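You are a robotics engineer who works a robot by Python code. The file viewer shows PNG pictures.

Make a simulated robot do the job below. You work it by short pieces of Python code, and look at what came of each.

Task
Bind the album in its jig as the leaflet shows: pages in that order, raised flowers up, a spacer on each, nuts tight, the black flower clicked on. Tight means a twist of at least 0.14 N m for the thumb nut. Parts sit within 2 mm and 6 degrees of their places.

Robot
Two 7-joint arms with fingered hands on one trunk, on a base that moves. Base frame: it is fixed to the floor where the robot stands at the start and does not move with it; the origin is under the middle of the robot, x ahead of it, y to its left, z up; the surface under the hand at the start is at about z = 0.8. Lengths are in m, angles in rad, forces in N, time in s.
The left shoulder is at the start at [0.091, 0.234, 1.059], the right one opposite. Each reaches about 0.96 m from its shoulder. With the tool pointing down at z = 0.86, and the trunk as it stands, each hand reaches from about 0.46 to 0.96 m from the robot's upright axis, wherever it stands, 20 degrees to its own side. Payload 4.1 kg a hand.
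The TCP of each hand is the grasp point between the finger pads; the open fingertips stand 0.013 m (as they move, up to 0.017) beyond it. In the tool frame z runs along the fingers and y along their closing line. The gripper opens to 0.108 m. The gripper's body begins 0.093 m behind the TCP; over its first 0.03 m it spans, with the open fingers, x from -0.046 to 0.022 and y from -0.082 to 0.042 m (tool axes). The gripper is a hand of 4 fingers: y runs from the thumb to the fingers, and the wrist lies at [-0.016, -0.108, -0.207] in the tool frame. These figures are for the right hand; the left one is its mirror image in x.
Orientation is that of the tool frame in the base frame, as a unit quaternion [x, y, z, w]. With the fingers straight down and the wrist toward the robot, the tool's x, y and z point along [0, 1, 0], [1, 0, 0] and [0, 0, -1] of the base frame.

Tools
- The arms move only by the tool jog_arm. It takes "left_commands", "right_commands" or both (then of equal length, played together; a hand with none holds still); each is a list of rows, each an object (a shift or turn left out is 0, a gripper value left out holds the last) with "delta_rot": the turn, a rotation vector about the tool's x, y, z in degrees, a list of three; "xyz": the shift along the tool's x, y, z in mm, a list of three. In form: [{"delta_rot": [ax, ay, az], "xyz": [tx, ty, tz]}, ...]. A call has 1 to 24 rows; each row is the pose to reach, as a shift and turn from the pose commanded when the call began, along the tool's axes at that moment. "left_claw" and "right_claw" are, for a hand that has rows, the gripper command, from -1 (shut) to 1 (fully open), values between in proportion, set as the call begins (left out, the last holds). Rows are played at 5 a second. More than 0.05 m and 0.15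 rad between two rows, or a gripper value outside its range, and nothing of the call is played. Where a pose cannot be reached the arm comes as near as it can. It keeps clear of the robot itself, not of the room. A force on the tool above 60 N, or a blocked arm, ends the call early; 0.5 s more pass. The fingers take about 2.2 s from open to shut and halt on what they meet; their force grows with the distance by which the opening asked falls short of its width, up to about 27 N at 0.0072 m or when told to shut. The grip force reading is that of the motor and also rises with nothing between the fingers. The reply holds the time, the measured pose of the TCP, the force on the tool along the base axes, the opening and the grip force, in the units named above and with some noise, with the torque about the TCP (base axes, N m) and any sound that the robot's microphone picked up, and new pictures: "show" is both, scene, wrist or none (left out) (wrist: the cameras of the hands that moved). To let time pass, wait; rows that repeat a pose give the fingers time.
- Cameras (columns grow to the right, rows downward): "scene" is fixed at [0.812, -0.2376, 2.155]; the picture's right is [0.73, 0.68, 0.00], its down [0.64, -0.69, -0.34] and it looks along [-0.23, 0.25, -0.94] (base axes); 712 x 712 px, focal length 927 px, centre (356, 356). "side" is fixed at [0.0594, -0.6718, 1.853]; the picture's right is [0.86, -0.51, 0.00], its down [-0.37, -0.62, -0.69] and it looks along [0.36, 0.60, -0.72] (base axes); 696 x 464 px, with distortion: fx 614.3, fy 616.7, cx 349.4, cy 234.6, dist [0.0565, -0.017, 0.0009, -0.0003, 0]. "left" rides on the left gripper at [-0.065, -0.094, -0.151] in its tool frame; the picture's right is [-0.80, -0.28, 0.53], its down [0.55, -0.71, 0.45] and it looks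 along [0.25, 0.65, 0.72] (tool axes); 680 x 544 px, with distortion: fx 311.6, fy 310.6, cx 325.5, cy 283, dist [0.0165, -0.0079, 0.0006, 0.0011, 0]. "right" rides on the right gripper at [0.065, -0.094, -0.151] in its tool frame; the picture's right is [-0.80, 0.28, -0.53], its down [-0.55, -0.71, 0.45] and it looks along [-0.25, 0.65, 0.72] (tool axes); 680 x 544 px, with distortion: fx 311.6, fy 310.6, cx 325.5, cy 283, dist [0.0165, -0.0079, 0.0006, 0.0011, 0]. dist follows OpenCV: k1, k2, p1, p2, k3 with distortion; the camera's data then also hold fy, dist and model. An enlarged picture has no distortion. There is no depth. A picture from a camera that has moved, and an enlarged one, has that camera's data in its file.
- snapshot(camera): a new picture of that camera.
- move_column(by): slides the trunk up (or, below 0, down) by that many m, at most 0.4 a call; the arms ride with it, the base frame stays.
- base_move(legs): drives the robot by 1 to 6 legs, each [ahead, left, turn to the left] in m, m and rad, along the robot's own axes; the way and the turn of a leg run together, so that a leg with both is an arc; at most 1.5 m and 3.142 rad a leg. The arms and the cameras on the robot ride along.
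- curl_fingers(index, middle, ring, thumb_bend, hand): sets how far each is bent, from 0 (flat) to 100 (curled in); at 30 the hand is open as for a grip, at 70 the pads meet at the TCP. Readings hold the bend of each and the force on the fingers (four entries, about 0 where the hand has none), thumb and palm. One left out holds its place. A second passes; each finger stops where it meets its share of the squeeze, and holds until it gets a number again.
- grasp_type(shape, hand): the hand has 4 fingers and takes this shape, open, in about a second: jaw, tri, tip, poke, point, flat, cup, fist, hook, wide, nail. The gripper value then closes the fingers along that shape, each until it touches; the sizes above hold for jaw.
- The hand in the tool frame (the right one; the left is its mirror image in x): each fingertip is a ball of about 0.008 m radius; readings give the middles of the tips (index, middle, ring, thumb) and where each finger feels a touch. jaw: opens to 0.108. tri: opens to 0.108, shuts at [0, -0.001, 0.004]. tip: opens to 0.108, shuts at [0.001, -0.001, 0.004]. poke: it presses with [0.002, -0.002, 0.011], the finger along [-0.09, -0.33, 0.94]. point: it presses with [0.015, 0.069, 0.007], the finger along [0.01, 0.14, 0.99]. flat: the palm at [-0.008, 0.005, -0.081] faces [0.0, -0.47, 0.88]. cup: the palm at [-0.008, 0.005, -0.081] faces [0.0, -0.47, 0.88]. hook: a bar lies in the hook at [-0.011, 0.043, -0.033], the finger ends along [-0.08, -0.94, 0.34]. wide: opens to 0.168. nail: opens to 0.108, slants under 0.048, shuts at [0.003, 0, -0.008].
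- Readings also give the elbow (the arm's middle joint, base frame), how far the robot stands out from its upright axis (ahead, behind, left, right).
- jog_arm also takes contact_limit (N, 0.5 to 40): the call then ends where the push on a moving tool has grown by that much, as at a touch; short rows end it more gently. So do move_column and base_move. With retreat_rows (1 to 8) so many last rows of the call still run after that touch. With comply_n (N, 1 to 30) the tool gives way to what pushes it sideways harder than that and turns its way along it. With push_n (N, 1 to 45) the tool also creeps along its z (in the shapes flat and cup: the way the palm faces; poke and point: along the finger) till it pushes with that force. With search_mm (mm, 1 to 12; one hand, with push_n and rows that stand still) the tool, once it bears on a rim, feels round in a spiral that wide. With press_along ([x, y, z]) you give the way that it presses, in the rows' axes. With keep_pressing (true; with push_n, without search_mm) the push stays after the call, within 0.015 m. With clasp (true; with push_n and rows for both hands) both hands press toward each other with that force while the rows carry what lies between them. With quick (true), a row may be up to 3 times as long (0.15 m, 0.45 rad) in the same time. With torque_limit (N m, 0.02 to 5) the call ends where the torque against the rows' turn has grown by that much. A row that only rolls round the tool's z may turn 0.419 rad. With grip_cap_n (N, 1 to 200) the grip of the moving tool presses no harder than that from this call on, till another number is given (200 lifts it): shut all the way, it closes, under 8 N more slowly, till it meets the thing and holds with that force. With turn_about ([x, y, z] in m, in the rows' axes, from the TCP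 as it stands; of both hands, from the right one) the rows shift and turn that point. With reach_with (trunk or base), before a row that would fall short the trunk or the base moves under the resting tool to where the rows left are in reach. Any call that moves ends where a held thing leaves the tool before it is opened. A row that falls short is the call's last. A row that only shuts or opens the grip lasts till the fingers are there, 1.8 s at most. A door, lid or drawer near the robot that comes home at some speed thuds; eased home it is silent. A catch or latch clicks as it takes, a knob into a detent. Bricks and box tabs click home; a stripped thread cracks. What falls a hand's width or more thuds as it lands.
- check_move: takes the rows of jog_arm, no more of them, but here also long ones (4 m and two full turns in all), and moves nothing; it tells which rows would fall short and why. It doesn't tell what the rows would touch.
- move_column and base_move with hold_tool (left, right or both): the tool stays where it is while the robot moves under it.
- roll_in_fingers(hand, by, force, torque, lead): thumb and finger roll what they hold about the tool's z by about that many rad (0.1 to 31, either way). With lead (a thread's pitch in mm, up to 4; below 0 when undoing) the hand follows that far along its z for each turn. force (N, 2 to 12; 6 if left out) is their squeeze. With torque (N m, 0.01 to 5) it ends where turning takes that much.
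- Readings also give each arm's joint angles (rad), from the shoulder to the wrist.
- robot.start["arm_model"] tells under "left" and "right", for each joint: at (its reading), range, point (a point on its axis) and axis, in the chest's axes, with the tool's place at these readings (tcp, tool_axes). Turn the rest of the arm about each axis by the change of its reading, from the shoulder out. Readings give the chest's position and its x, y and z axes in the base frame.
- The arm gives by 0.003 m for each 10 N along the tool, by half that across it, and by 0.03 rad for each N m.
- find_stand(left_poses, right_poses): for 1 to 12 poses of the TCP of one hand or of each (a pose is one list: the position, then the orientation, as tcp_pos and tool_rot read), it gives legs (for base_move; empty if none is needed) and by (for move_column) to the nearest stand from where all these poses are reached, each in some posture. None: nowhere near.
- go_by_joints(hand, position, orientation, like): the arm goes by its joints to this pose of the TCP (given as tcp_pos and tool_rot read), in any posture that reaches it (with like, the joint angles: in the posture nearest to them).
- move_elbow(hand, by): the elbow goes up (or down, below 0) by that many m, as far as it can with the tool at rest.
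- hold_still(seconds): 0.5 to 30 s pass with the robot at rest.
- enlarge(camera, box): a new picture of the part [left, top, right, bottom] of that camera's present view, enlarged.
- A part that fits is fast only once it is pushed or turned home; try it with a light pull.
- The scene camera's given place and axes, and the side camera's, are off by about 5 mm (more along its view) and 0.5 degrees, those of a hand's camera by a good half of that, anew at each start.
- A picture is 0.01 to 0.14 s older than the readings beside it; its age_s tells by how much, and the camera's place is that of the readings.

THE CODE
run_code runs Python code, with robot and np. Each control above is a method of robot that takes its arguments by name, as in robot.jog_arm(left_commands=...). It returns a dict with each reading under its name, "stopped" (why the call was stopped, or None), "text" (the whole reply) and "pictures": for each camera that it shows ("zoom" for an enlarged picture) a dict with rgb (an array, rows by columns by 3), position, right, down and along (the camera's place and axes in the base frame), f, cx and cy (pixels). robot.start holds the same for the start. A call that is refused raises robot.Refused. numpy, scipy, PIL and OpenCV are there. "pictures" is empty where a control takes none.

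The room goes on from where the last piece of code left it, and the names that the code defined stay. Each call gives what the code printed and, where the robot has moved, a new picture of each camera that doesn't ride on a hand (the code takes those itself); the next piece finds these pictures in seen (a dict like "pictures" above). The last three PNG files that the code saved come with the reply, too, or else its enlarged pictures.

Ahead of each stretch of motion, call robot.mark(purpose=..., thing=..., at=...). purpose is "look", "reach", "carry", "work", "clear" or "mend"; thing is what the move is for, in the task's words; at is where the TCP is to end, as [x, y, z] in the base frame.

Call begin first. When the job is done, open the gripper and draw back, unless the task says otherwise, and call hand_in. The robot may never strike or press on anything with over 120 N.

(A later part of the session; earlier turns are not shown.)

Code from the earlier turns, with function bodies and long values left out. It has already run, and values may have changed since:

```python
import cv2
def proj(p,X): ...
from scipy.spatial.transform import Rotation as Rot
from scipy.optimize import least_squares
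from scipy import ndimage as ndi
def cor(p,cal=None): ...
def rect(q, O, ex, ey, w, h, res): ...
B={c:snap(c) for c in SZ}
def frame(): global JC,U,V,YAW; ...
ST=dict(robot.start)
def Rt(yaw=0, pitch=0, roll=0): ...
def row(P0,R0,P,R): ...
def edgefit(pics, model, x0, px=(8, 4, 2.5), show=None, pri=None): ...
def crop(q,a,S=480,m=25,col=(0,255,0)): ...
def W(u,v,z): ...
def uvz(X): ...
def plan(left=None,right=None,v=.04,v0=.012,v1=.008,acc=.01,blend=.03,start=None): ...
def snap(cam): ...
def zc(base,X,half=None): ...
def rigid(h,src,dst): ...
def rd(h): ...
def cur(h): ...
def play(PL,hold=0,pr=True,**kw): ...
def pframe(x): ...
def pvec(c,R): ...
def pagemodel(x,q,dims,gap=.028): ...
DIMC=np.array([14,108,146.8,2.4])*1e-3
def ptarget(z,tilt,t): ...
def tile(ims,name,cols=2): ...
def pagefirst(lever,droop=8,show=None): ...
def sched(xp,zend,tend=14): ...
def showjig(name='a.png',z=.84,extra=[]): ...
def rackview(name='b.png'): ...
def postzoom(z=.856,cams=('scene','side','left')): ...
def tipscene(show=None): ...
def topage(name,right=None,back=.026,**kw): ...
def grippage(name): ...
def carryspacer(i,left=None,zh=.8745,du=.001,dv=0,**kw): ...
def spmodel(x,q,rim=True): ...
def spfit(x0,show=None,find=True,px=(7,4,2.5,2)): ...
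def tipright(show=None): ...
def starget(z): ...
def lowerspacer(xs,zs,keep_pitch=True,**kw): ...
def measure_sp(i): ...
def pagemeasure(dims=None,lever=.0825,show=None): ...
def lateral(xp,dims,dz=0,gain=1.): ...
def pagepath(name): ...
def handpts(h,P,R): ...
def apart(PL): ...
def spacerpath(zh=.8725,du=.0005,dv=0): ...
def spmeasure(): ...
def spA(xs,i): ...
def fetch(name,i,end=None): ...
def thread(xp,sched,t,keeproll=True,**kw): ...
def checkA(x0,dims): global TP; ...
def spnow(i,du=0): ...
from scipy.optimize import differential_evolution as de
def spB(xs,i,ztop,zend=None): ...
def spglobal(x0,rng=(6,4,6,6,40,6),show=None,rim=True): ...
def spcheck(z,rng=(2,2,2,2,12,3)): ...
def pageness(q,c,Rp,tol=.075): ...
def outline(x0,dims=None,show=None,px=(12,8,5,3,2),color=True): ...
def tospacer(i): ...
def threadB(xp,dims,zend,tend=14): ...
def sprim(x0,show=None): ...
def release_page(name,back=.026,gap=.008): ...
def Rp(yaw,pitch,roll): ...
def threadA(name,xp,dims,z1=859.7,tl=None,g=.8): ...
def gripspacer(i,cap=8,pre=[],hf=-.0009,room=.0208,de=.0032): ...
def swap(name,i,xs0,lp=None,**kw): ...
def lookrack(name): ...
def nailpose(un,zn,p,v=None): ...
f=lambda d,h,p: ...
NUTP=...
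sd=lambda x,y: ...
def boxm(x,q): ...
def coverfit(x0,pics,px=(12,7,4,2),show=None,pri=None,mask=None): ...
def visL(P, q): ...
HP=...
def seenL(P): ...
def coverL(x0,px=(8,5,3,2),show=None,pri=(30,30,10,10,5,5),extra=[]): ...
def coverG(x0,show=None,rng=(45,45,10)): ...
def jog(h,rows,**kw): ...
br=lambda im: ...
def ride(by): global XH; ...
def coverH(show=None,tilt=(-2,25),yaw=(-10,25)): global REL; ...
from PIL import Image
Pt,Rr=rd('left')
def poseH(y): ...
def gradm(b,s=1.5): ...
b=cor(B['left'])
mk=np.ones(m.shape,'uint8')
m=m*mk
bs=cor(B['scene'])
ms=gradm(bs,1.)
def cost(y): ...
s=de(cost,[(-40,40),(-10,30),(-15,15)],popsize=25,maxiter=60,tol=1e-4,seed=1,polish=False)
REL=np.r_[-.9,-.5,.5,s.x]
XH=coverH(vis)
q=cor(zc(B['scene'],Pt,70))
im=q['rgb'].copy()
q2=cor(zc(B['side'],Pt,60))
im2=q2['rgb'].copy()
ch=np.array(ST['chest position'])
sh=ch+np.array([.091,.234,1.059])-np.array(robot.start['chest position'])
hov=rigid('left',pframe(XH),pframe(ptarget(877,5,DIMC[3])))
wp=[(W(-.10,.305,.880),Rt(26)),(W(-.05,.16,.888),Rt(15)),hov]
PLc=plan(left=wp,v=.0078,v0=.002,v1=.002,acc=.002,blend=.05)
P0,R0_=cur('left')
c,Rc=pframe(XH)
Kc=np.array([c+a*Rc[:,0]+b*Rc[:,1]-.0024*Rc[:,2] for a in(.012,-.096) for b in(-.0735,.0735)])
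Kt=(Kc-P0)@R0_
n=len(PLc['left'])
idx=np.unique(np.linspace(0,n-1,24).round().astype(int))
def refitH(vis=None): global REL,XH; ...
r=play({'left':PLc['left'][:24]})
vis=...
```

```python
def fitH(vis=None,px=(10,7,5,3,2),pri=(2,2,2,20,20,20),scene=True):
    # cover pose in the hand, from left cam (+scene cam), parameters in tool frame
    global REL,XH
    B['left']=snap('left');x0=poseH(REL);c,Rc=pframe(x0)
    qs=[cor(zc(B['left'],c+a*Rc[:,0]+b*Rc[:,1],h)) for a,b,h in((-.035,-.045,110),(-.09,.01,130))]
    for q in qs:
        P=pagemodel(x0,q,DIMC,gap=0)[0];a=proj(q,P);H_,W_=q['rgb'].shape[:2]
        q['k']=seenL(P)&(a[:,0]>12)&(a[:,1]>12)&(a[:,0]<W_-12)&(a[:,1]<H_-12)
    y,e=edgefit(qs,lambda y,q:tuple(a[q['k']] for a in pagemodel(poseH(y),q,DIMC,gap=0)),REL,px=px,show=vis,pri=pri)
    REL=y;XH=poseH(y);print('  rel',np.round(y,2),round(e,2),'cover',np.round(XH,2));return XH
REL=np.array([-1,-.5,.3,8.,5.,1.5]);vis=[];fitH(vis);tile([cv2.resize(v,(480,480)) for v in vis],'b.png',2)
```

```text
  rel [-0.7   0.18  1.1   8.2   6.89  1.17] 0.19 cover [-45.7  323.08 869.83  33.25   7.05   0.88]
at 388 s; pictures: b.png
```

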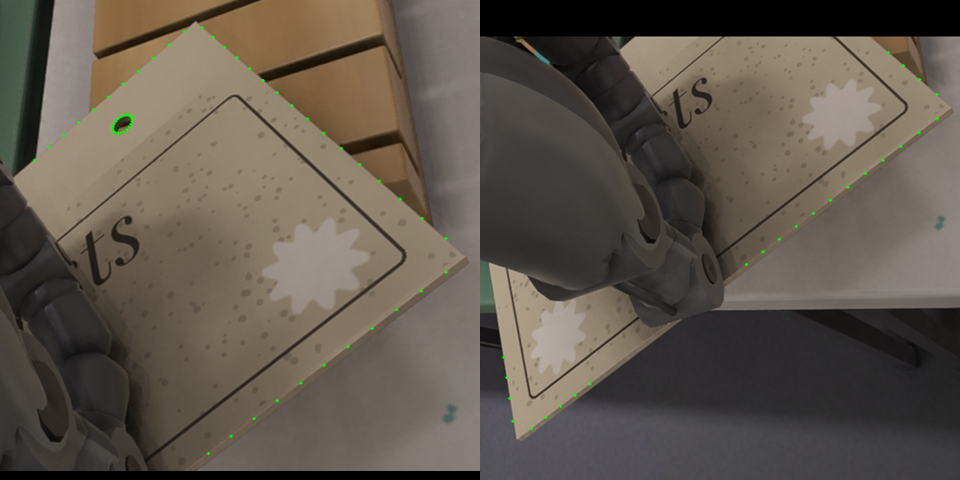

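```python
hov=rigid('left',pframe(XH),pframe(ptarget(874,6,DIMC[3])));print(np.round(uvz(hov[0])*1e3,1))
robot.mark(purpose='carry',thing='front cover',at=[float(x) for x in hov[0]])
PLc=plan(left=[(W(-.052,.17,.888),Rt(10)),hov],v=.0078,v0=.003,v1=.002,acc=.002,blend=.05);n=len(PLc['left']);print(n)
r=play({'left':PLc['left'][:n//2]});print(ST.get('left_touch'),ST['left_fingertips'][0],ST['left_fingertips'][3],r.get('heard'))
assert ST['left_finger forces'][0]>1.5
r=play({'left':PLc['left'][n//2:]});print(ST.get('left_touch'),ST['left_fingertips'][0],ST['left_fingertips'][3],r.get('heard'))
assert ST['left_finger forces'][0]>1.5
Image.fromarray(snap('left')['rgb']).save('a.png')
```

```text
[-38.1   1.3 882. ]
41
t 392.3 stopped: None {}
  left [-54.3 152.7 888. ] ypr [8.1 0.4 0.1] F [ 1.   0.  -0.4] gap 0.0 grip 6.9 [6.6, 0.0, 0.0, 0.1, 6.5] q [ 0.21  0.66 -0.72  2.04  0.03 -1.45  1.18]
[[0.0001, 0.0018, -0.0008], None, None, [0.0001, -0.0013, 0.0005]] [-0.003, 0.0056, -0.0074] [-0.0022, -0.0066, -0.0079] None
t 397.1 stopped: None {}
  left [-39.4   1.2 881.7] ypr [-8.2  0.9 -0.7] F [-0.8 -0.3  0. ] gap 0.0 grip 5.0 [5.1, 0.0, 0.0, 0.1, 5.1] q [ 0.4   0.47 -0.9   1.89  0.04 -1.38  1.08]
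[[0.0006, 0.0029, -0.0012], None, None, [0.0, -0.0016, 0.0007]] [-0.0025, 0.0062, -0.0077] [-0.0011, -0.0084, -0.0082] None
at 397 s; pictures: scene, side, a.png
```

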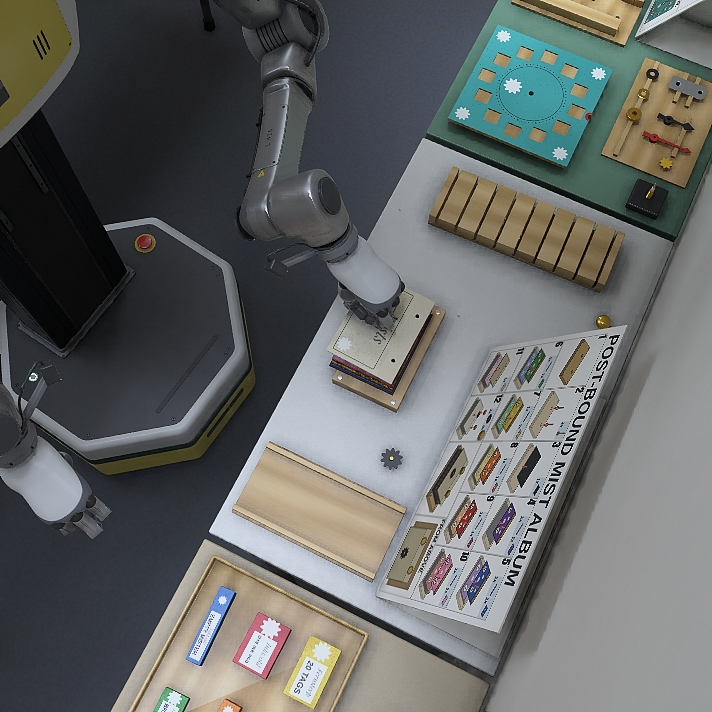

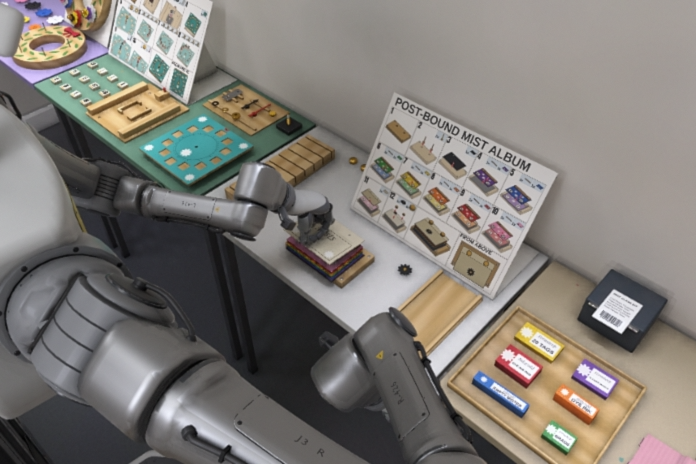

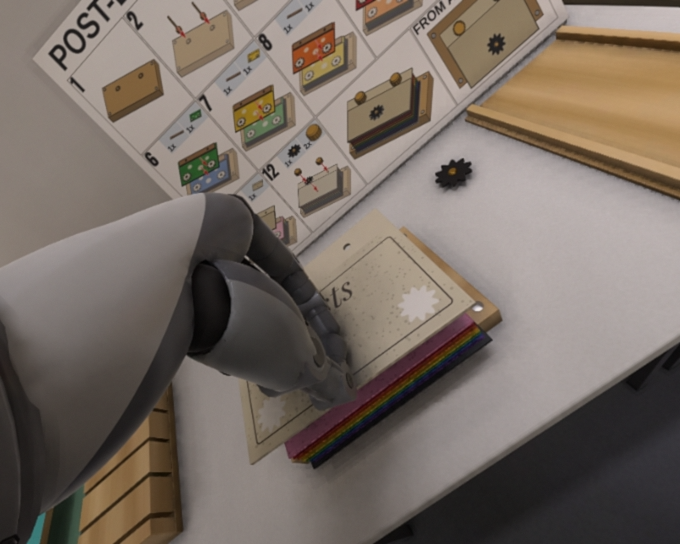

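```python
B['scene']=snap('scene');B['side']=snap('side');B['left']=snap('left')
b=cor(B['left']);m=gradm(b);mk=np.ones(m.shape,'uint8');cv2.fillPoly(mk,[HP.astype('int32')],0);m=m*mk
qs_=cor(zc(B['scene'],W(-.01,0,.87),70));qd_=cor(zc(B['side'],W(-.01,0,.87),45))
ms=gradm(qs_,3.)
def cost(y):
    x=poseH(y);s=0
    for q,mm in((b,m),(qs_,ms)):
        a=proj(q,pagemodel(x,q,DIMC,gap=0)[0][40:]);s-=ndi.map_coordinates(mm,[a[:,1],a[:,0]],order=1).mean()
    return s
s=de(cost,[(-3,1),(-3,2),(-1,5),(-15,25),(-2,25),(-10,10)],popsize=15,maxiter=80,tol=1e-4,seed=1,polish=False);print('  de',np.round(s.x,1),round(s.fun,1))
REL=s.x;vis=[];fitH(vis,px=(7,5,3,2))
vis+=[crop(q,proj(q,pagemodel(XH,q,DIMC,gap=0)[0])) for q in(qs_,qd_)]
tile([cv2.resize(v,(560,560)) for v in vis],'b.png',2)
```

```text
  de [-1.   0.2 -1.   6.6 -2.   1. ] -7.8
  rel [-0.89  0.63 -0.79  7.6  -3.02  2.25] 0.27 cover [ 25.52  -0.37 886.8   -0.57  -3.84   1.42]
at 397 s; pictures: b.png
```

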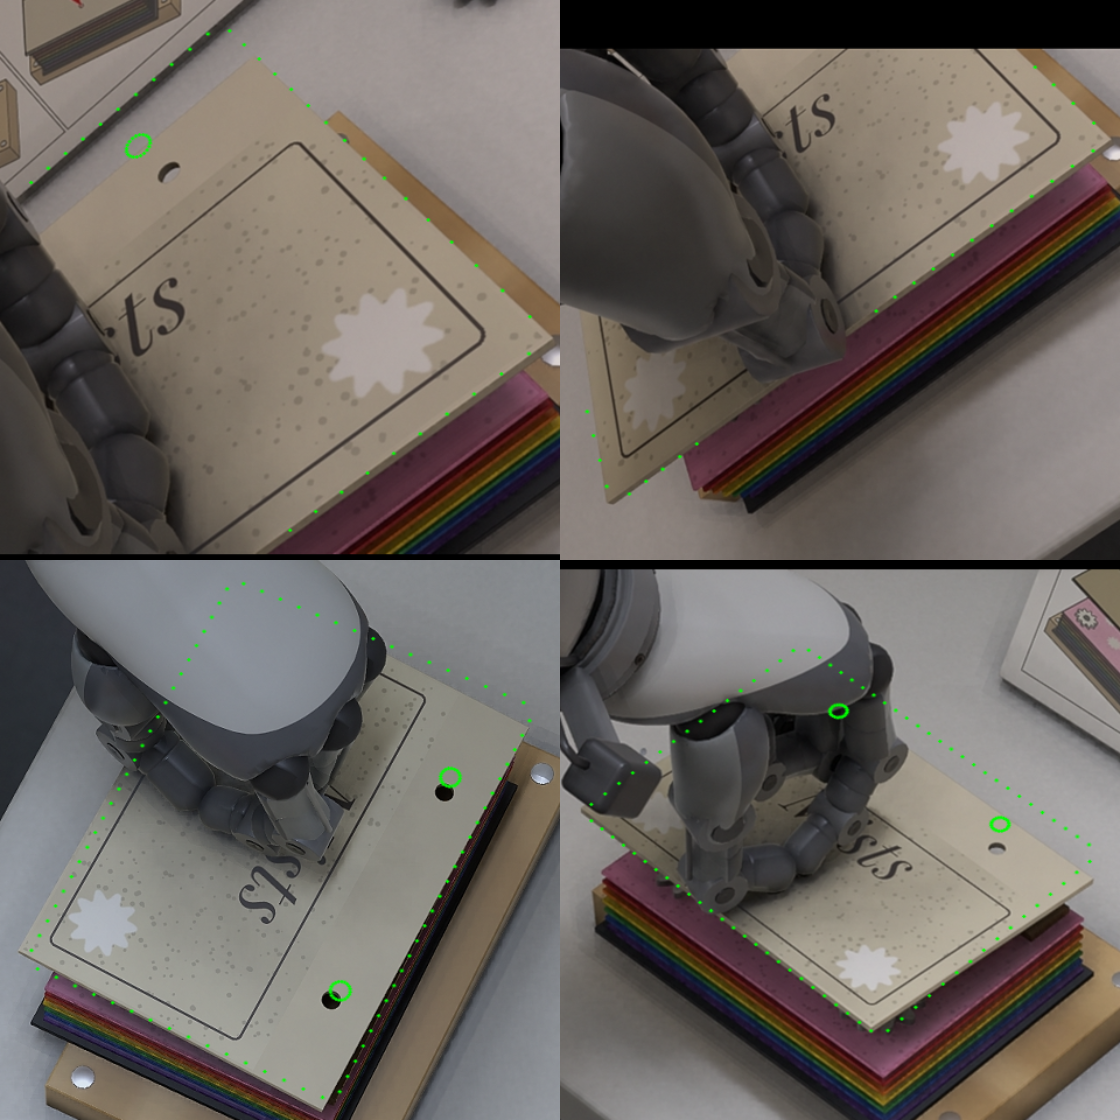

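```python
k=qs_['rgb'].shape[1]/560;kd=qd_['rgb'].shape[1]/560;kd2=qd_['rgb'].shape[0]/560
print(qs_['rgb'].shape,qd_['rgb'].shape)
def fitC(x0,vis=None,px=(12,8,5,3,2),left=False):
    B['scene']=snap('scene');B['side']=snap('side')
    c,Rc=pframe(x0);qs=[cor(zc(B['scene'],c-Rc[:,0]*.04,66)),cor(zc(B['side'],c-Rc[:,0]*.04,39))]
    for q in qs:
        P=pagemodel(x0,q,DIMC,gap=0)[0];L=(P-c)@Rc*1e3
        if q['cam']=='scene':q['k']=(L[:,0]>-15)|(L[:,1]<-25)
        else:q['k']=(L[:,1]<-10)|((L[:,0]<-90)&(L[:,1]<-10))
    x,e=edgefit(qs,lambda x,q:tuple(a[q['k']] for a in pagemodel(x,q,DIMC,gap=0)),x0,px=px,show=vis)
    print('  cover',np.round(x,2),round(e,2));return x
vis=[];XC=fitC(np.array([25.5,-.3,873,-.5,7,1.]),vis)
print(np.round(XC-ptarget(XC[2],XC[4],DIMC[3]),2))
tile([cv2.resize(v,(700,700)) for v in vis],'b.png',2)
```

```text
(712, 712, 3) (460, 696, 3)
  cover [ 23.84  -1.07 875.83  -1.49   4.63   0.08] 0.2
[-2.25 -1.5   0.   -1.48  0.    0.08]
at 397 s; pictures: b.png
```

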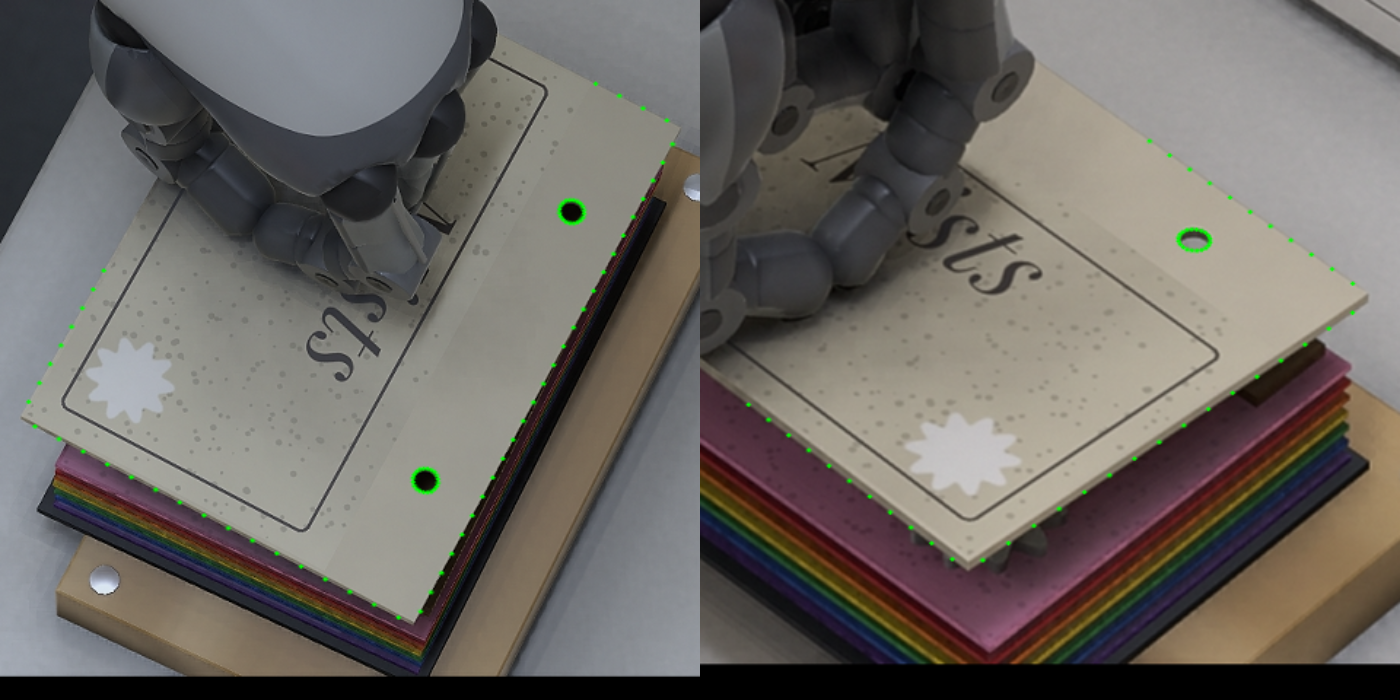

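```python
def mvC(x,z,tilt=None,gain=1.,n=3,**kw):
    t=ptarget(z,x[4] if tilt is None else tilt,DIMC[3]);t[5]=x[5];t[:2]=x[:2]+gain*(t[:2]-x[:2]);t[3]=x[3]+gain*(t[3]-x[3])
    rows=[]
    for i in range(1,n+1):
        f=i/n;y=x+(t-x)*min(1,1.5*f);y[2]=x[2]+(t[2]-x[2])*f;y[4]=x[4]+(t[4]-x[4])*f;rows.append(rigid('left',pframe(x),pframe(y)))
    r=play({'left':rows},**kw);print('  ',ST.get('left_touch'),ST['left_fingertips'][0],ST['left_fingertips'][3]);return t
def lookC(x0):
    vis=[];x=fitC(x0,vis);print('  off',np.round(x-ptarget(x[2],x[4],DIMC[3]),2))
    c,Rc=pframe(x);hs=[c+s*.04*Rc[:,1] for s in(1,-1)]
    z=[zc(B['scene'],h,14)['rgb'] for h in hs]+[zc(B['side'],hs[1],10)['rgb'],zc(B['left'],hs[1],30)['rgb']]
    tile([cv2.resize(v,(450,450)) for v in vis+z],'b.png',3);return x
t=mvC(XC,866.6,n=4);B['left']=snap('left');XC=lookC(t)
```

```text
t 398.1 stopped: None {}
  left [-36.7   0.1 872.5] ypr [-6.8  1.  -0.8] F [ 1.1 -0.  -0.8] gap 0.0 grip 4.9 [5.1, 0.0, 0.0, 0.0, 5.1] q [ 0.4   0.46 -0.9   1.86  0.02 -1.38  1.1 ]
   [[0.0008, 0.0019, -0.0012], None, None, [0.0, -0.0024, -0.0007]] [-0.0025, 0.0062, -0.0077] [-0.0011, -0.0084, -0.0082]
  cover [ 26.13  -0.87 866.49  -0.69   5.15   0.06] 0.18
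  off [ 0.03 -1.3   0.   -0.67  0.    0.06]
at 398 s; pictures: scene, side, b.png
```

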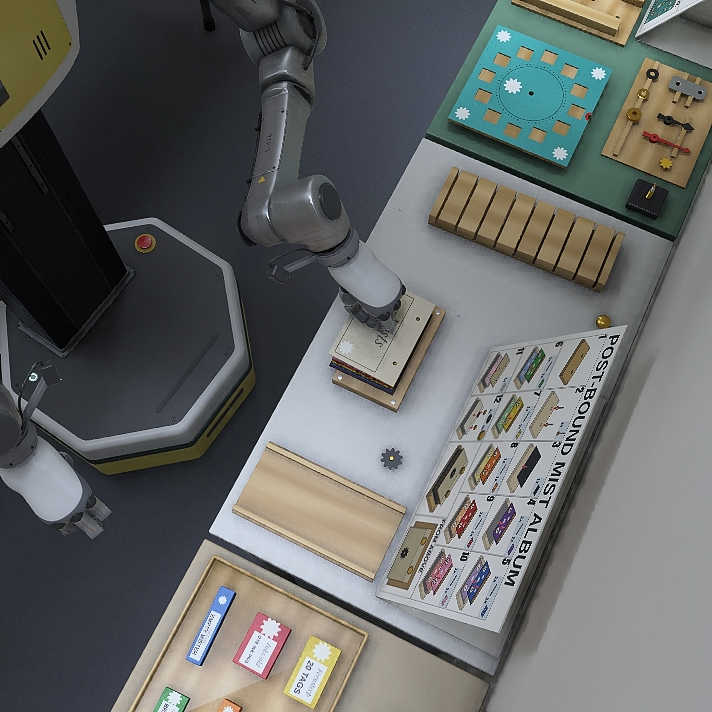

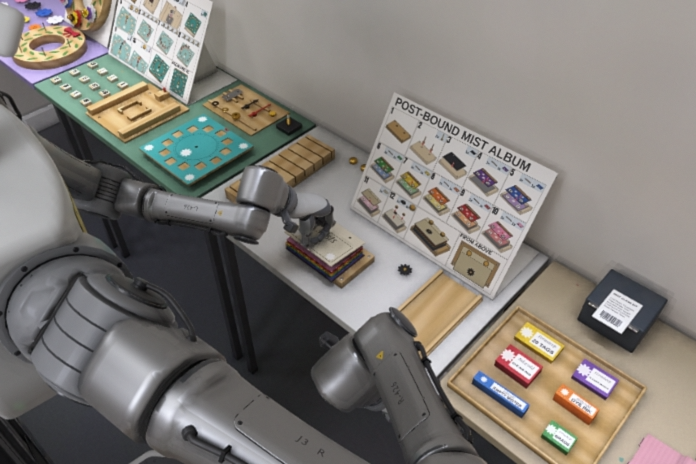

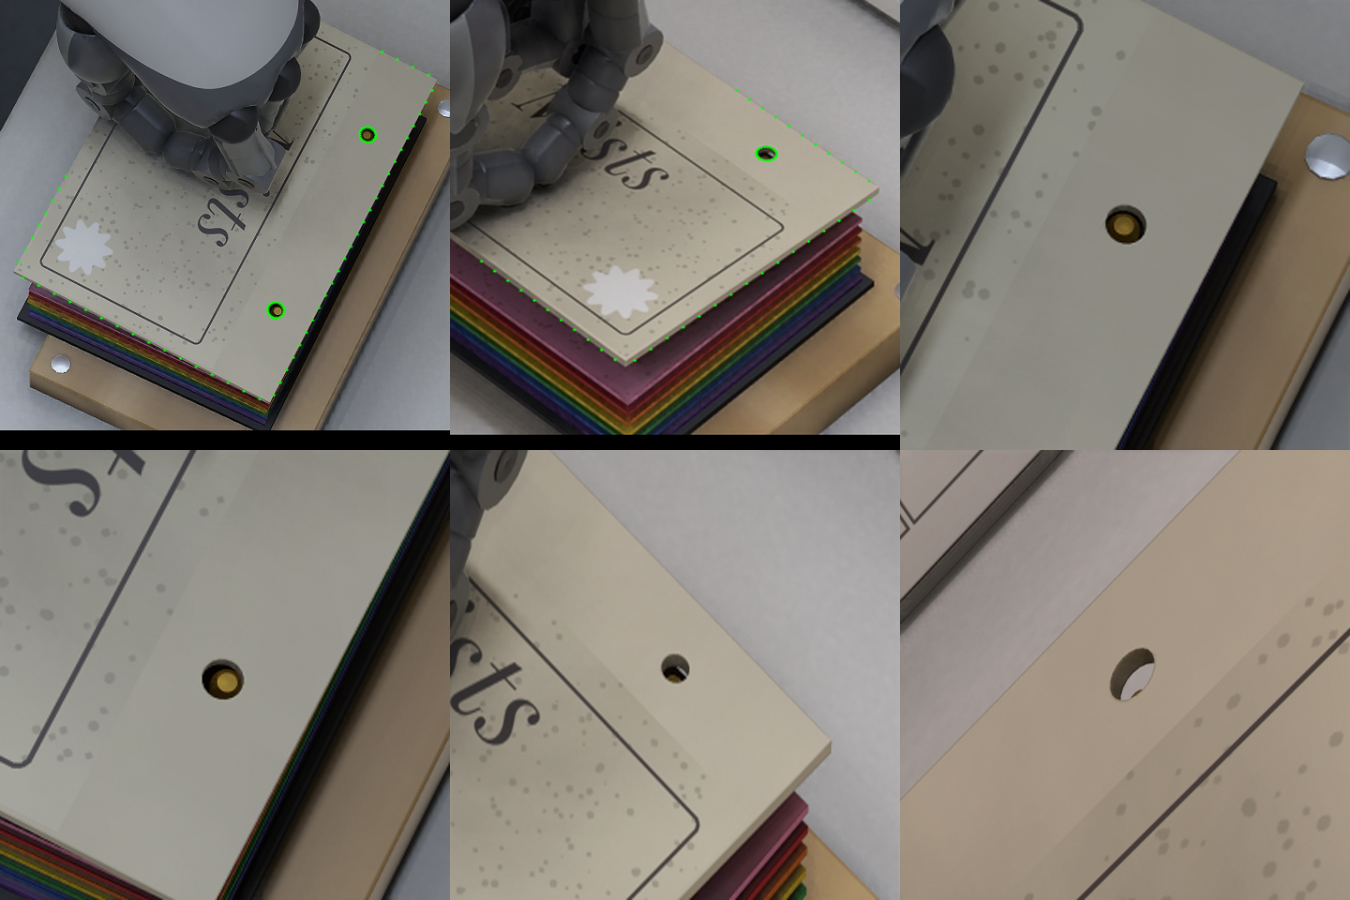

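```python
def mvC(x,z,tilt=None,gain=1.,n=3,first=.5,**kw):
    t=ptarget(z,x[4] if tilt is None else tilt,DIMC[3]);t[5]=x[5];t[:2]=x[:2]+gain*(t[:2]-x[:2]);t[3]=x[3]+gain*(t[3]-x[3])
    rows=[]
    for i in range(1,n+1):
        f=i/n;y=x+(t-x)*min(1,f/first);y[2]=x[2]+(t[2]-x[2])*f**1.5;y[4]=x[4]+(t[4]-x[4])*f;rows.append(rigid('left',pframe(x),pframe(y)))
    r=play({'left':rows},**kw);print('  ',ST.get('left_touch'),ST['left_fingertips'][0],ST['left_fingertips'][3]);return t
t=mvC(XC,860.3,n=4,first=.25,gain=.9);B['left']=snap('left');XC=lookC(t)
```

```text
t 399.4 stopped: None {}
  left [-36.8   0.7 866.8] ypr [-6.3  0.7 -0.8] F [-0.9 -0.1  0. ] gap 0.0 grip 5.0 [5.0, 0.0, 0.1, 0.0, 4.9] q [ 0.39  0.45 -0.9   1.85  0.   -1.37  1.11]
   [[0.0004, 0.0024, -0.0012], None, None, [-0.0003, -0.0027, -0.0006]] [-0.0025, 0.0062, -0.0077] [-0.0011, -0.0084, -0.0082]
  cover [ 26.18  -0.07 860.38  -0.34   4.88   0.13] 0.17
  off [ 0.09 -0.5   0.   -0.33  0.    0.13]
at 399 s; pictures: scene, side, b.png
```

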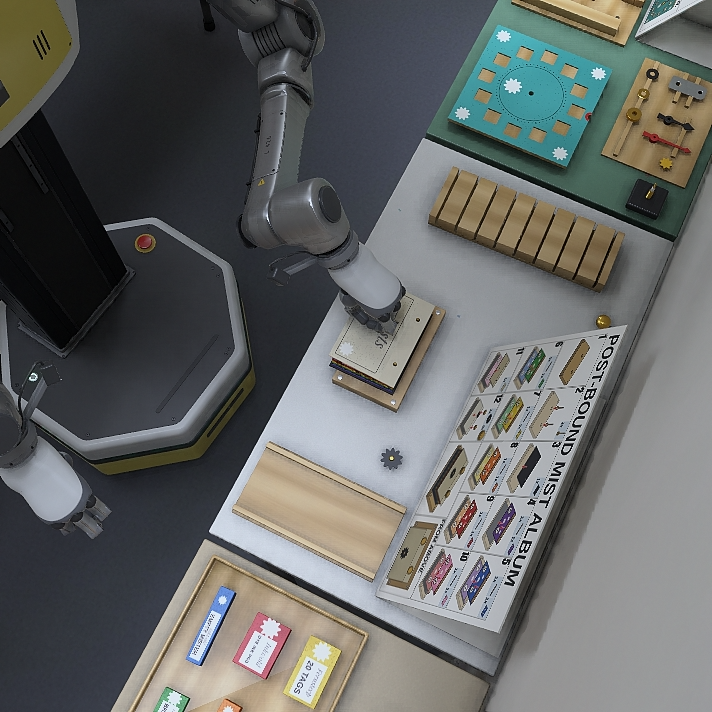

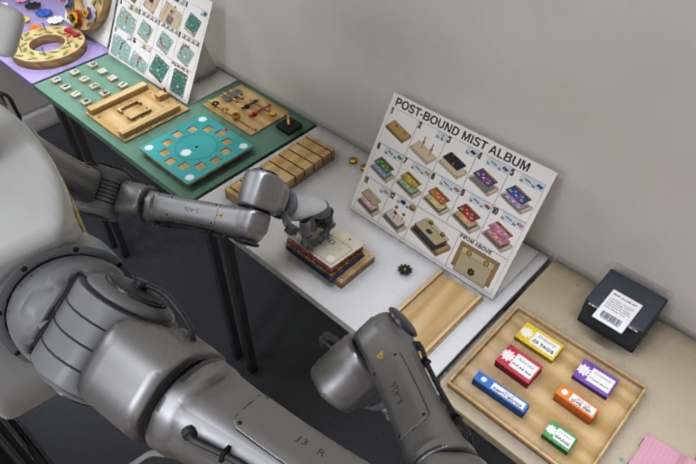

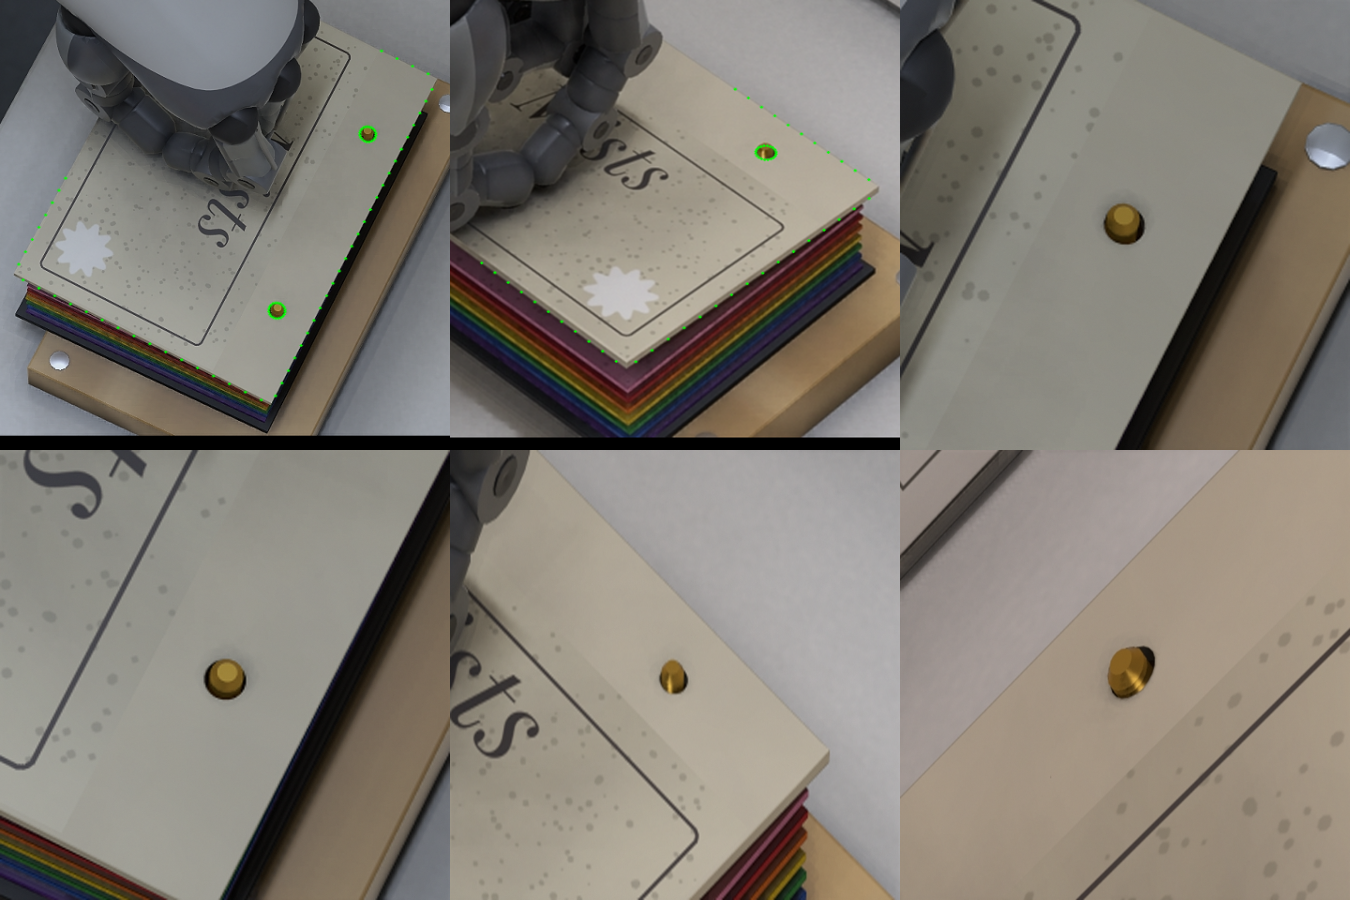

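```python
t=mvC(XC,855.5,tilt=1.5,n=5,first=.2,gain=.9);B['left']=snap('left');XC=lookC(t)
```

```text
t 400.9 stopped: None {}
  left [-36.    1.3 856.9] ypr [-5.9  4.4 -0.5] F [ 0.3  0.2 -1. ] gap 0.0 grip 5.2 [4.6, 0.0, 0.0, 0.1, 4.8] q [ 0.36  0.44 -0.92  1.82 -0.09 -1.31  1.14]
   [[0.0002, 0.0029, -0.0011], None, None, [0.0001, -0.0018, -0.0004]] [-0.0025, 0.0062, -0.0077] [-0.0011, -0.0084, -0.0082]
  cover [ 26.28   0.73 856.41  -0.02   0.29   0.05] 0.21
  off [ 0.28  0.3   0.   -0.01  0.    0.05]
at 401 s; pictures: scene, side, b.png
```

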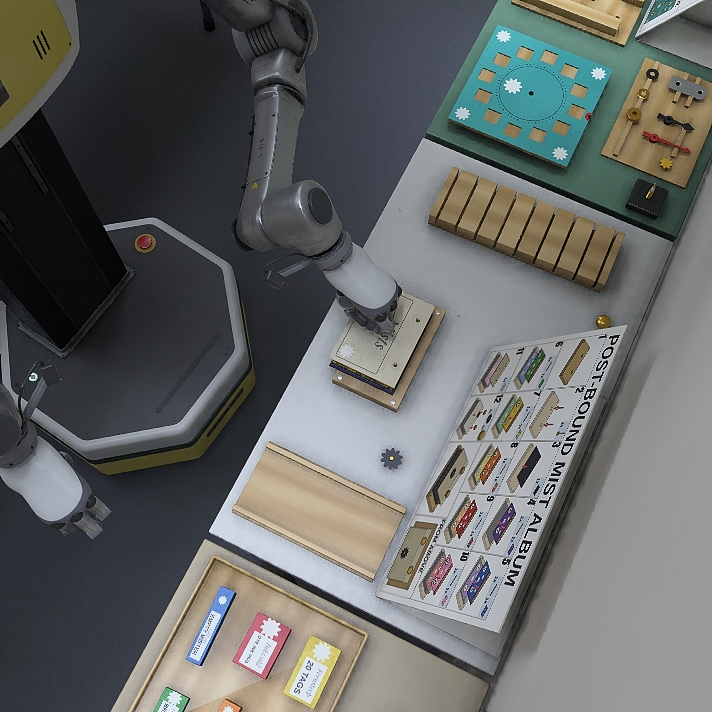

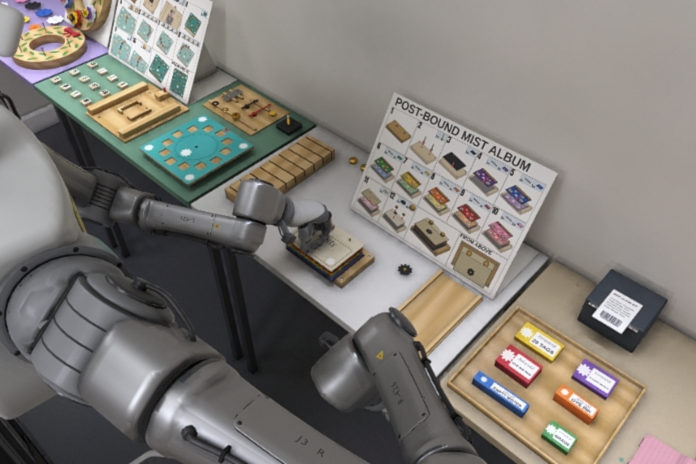

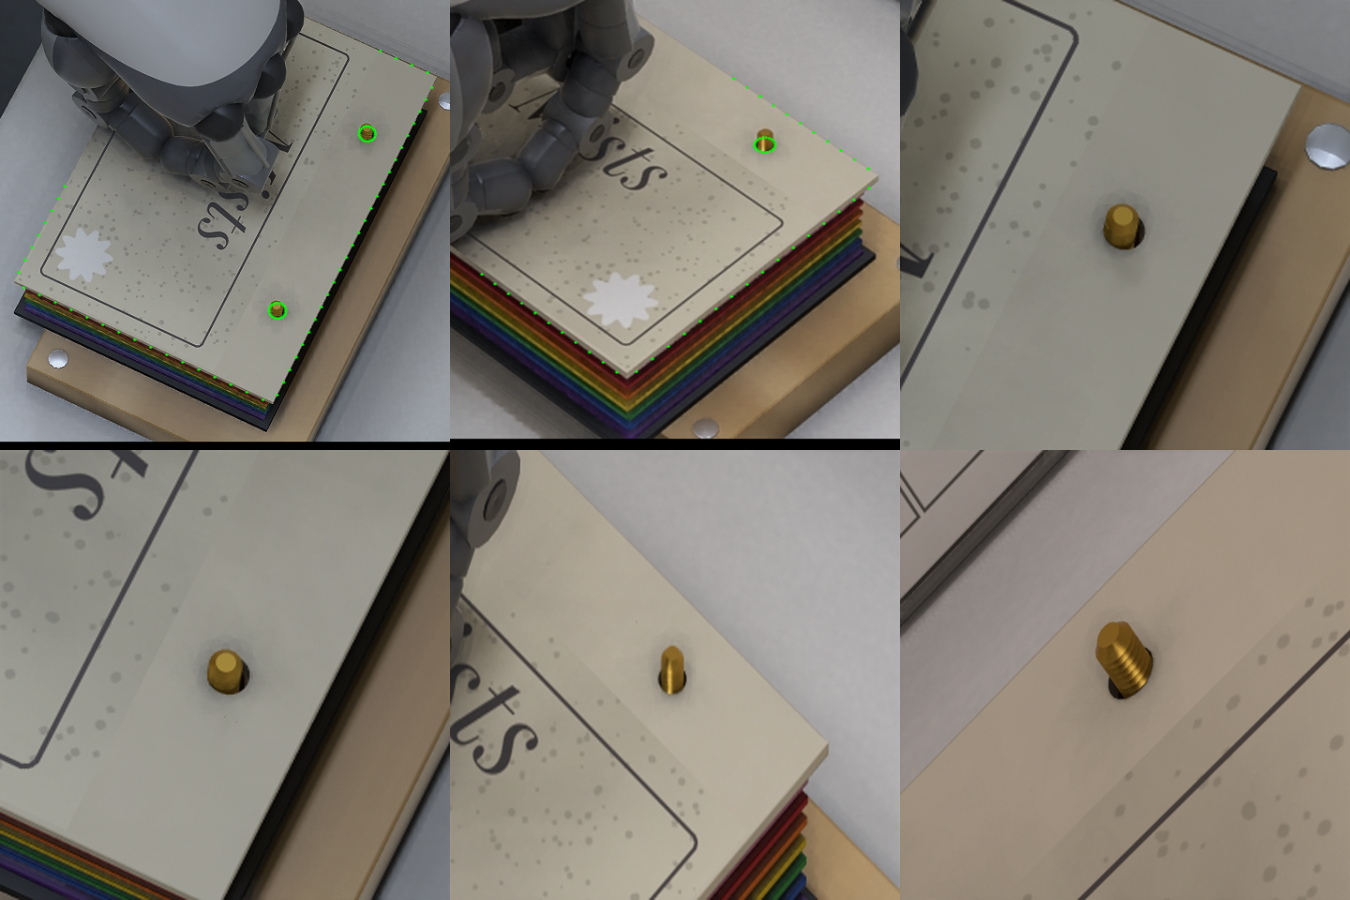

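```python
print({k:(v['rgb'].shape,np.round(uvz(v['position']),3)) for k,v in NUTP.items()},ST['robot x, y, heading'])
B['scene']=snap('scene');B['side']=snap('side')
N0=W(.282,.165,.805)
a=[cor(zc(B['scene'],N0,60)),cor(zc(B['side'],N0,39))]
tile([cv2.resize(v['rgb'],(int(520*v['rgb'].shape[1]/v['rgb'].shape[0]),520)) for v in NUTP.values()][:2],'a.png',2)
tile([cv2.resize(v['rgb'],(int(600*v['rgb'].shape[1]/v['rgb'].shape[0]),600)) for v in a],'b.png',2)
```

```text
{'left': ((545, 680, 3), array([-0.111,  0.212,  1.075])), 'side': ((460, 696, 3), array([-0.669, -0.688,  1.852])), 'scene': ((712, 712, 3), array([ 0.176, -0.482,  2.162]))} [-0.0805, -0.0251, 0.148]
at 401 s; pictures: a.png, b.png
```

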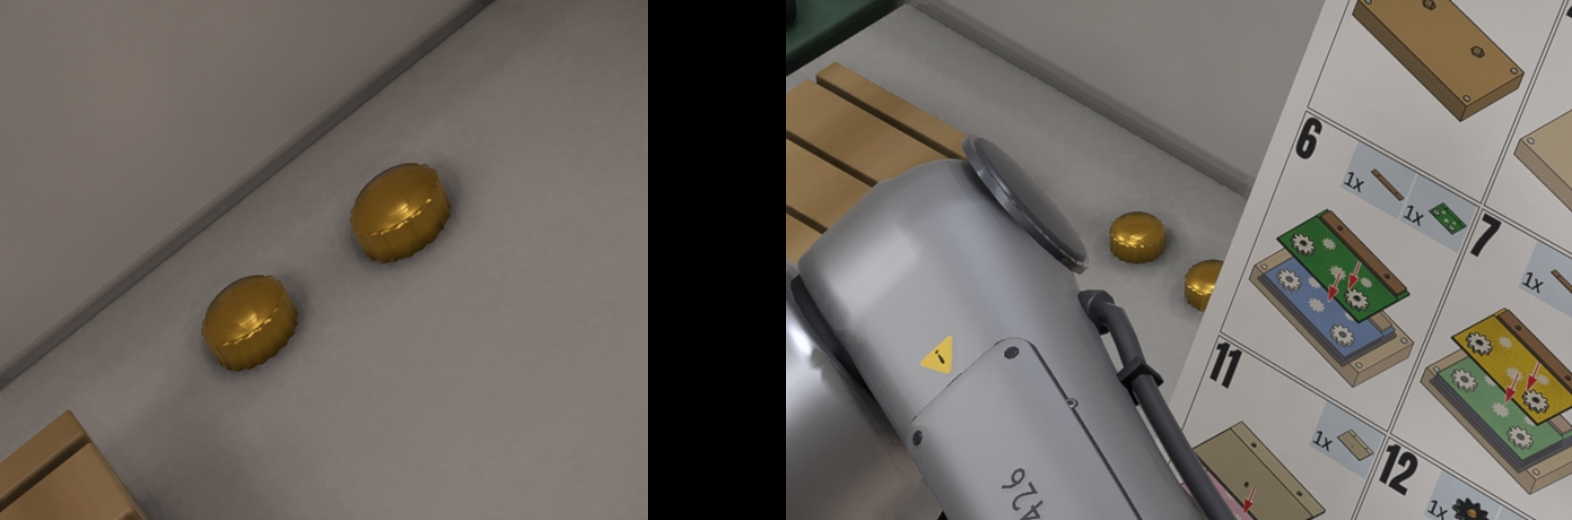

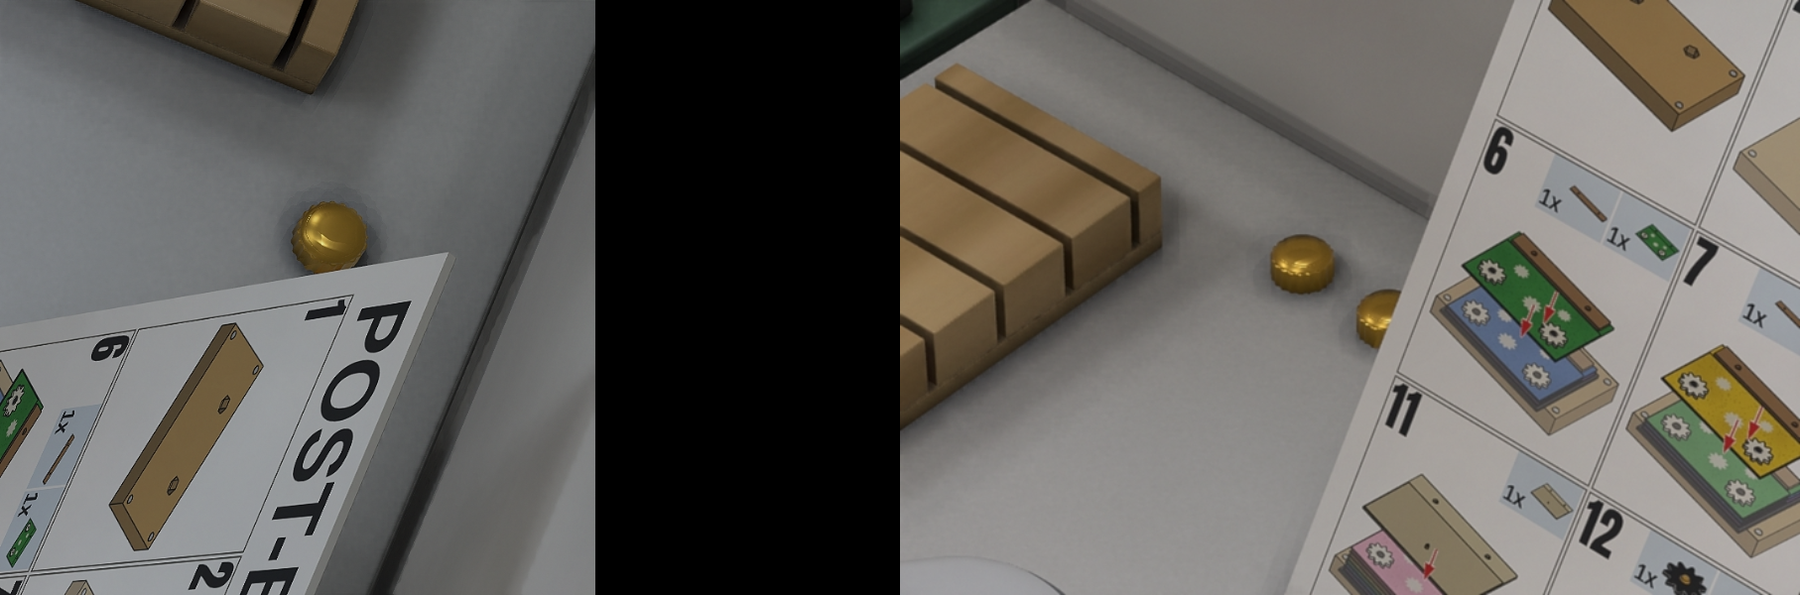

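```python
from scipy.spatial import ConvexHull
def goldm(q):
    r=q['rgb'].astype('f');o=dict(q);g=np.clip((r[...,0]-r[...,2])/(r.sum(2)+20)*3*255,0,255);o['rgb']=np.repeat(g[...,None],3,2).astype('uint8');return o
def nutpts(c,r,h,d,R=np.eye(3)):
    a=np.linspace(0,2*np.pi,72,endpoint=False);P=[np.stack([r*np.cos(a),r*np.sin(a),0*a],1)]
    for t in np.linspace(0,1.5,9):P.append(np.stack([r*np.cos(t)*np.cos(a),r*np.cos(t)*np.sin(a),0*a+h+d*np.sin(t)],1))
    return c+np.concatenate(P)@R.T
def support(q,P,ang):
    a=proj(q,P);n=np.stack([np.cos(ang),np.sin(ang)],1);s=a@n.T;k=s.argmax(0);return s[k,np.arange(len(ang))],a[k],n
def goldsup(q,P,ang,thr=.16,pad=1.25):
    r=q['rgb'].astype('f');g=ndi.gaussian_filter((r[...,0]-r[...,2])/(r.sum(2)+20),.7);a=proj(q,P);c=a.mean(0);hull=c+(a[ConvexHull(a).vertices]-c)*pad
    mk=np.zeros(g.shape,'uint8');cv2.fillPoly(mk,[hull.astype('int32')],1);m=ndi.binary_opening((g>thr)&(mk>0),iterations=2);ys,xs=np.nonzero(m)
    return (np.stack([xs,ys],1)@np.stack([np.cos(ang),np.sin(ang)])).max(0)+.5,m
ang=np.linspace(0,2*np.pi,48,endpoint=False)
views=[(NUTP['left'],0),(NUTP['left'],1),(a[1],0),(a[0],0)]
y=np.array([283,187,280,144,11,8,3.])
for it in range(2):
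    S=[goldsup(q,nutpts(W(y[2*k]*1e-3,y[2*k+1]*1e-3,.8),*(y[4:]*1e-3)),ang)[0] for q,k in views]
    f=lambda y:np.concatenate([support(q,nutpts(W(y[2*k]*1e-3,y[2*k+1]*1e-3,.8),*(y[4:]*1e-3)),ang)[0]-s for (q,k),s in zip(views,S)])
    s=least_squares(f,y,loss='cauchy',f_scale=1.,diff_step=1e-3,x_scale=1.);y=s.x;print(np.round(y,2),np.round(np.median(abs(s.fun.reshape(4,-1)),1),2))
vis=[crop(q,support(q,nutpts(W(y[2*k]*1e-3,y[2*k+1]*1e-3,.8),*(y[4:]*1e-3)),ang)[1]) for q,k in views]
NUT=y
ims=[rect(q,W(.28,.17,.8),-V,-U,.2,.2,.0004) for q in(a[0],a[1],NUTP['left'])]
for im in ims:
    for g in range(0,501,25):
        cv2.line(im,(0,g),(12,g),(0,255,0));cv2.line(im,(g,0),(g,12),(0,255,0))
tile(vis,'a.png',4);tile(ims,'b.png',3)
```

```text
[284.48 188.45 282.67 145.02  10.9    9.16   0.34] [3.14 0.48 0.52 0.9 ]
[284.47 188.43 282.67 145.03  10.89   9.22   0.34] [3.12 0.44 0.54 0.9 ]
at 401 s; pictures: a.png, b.png
```

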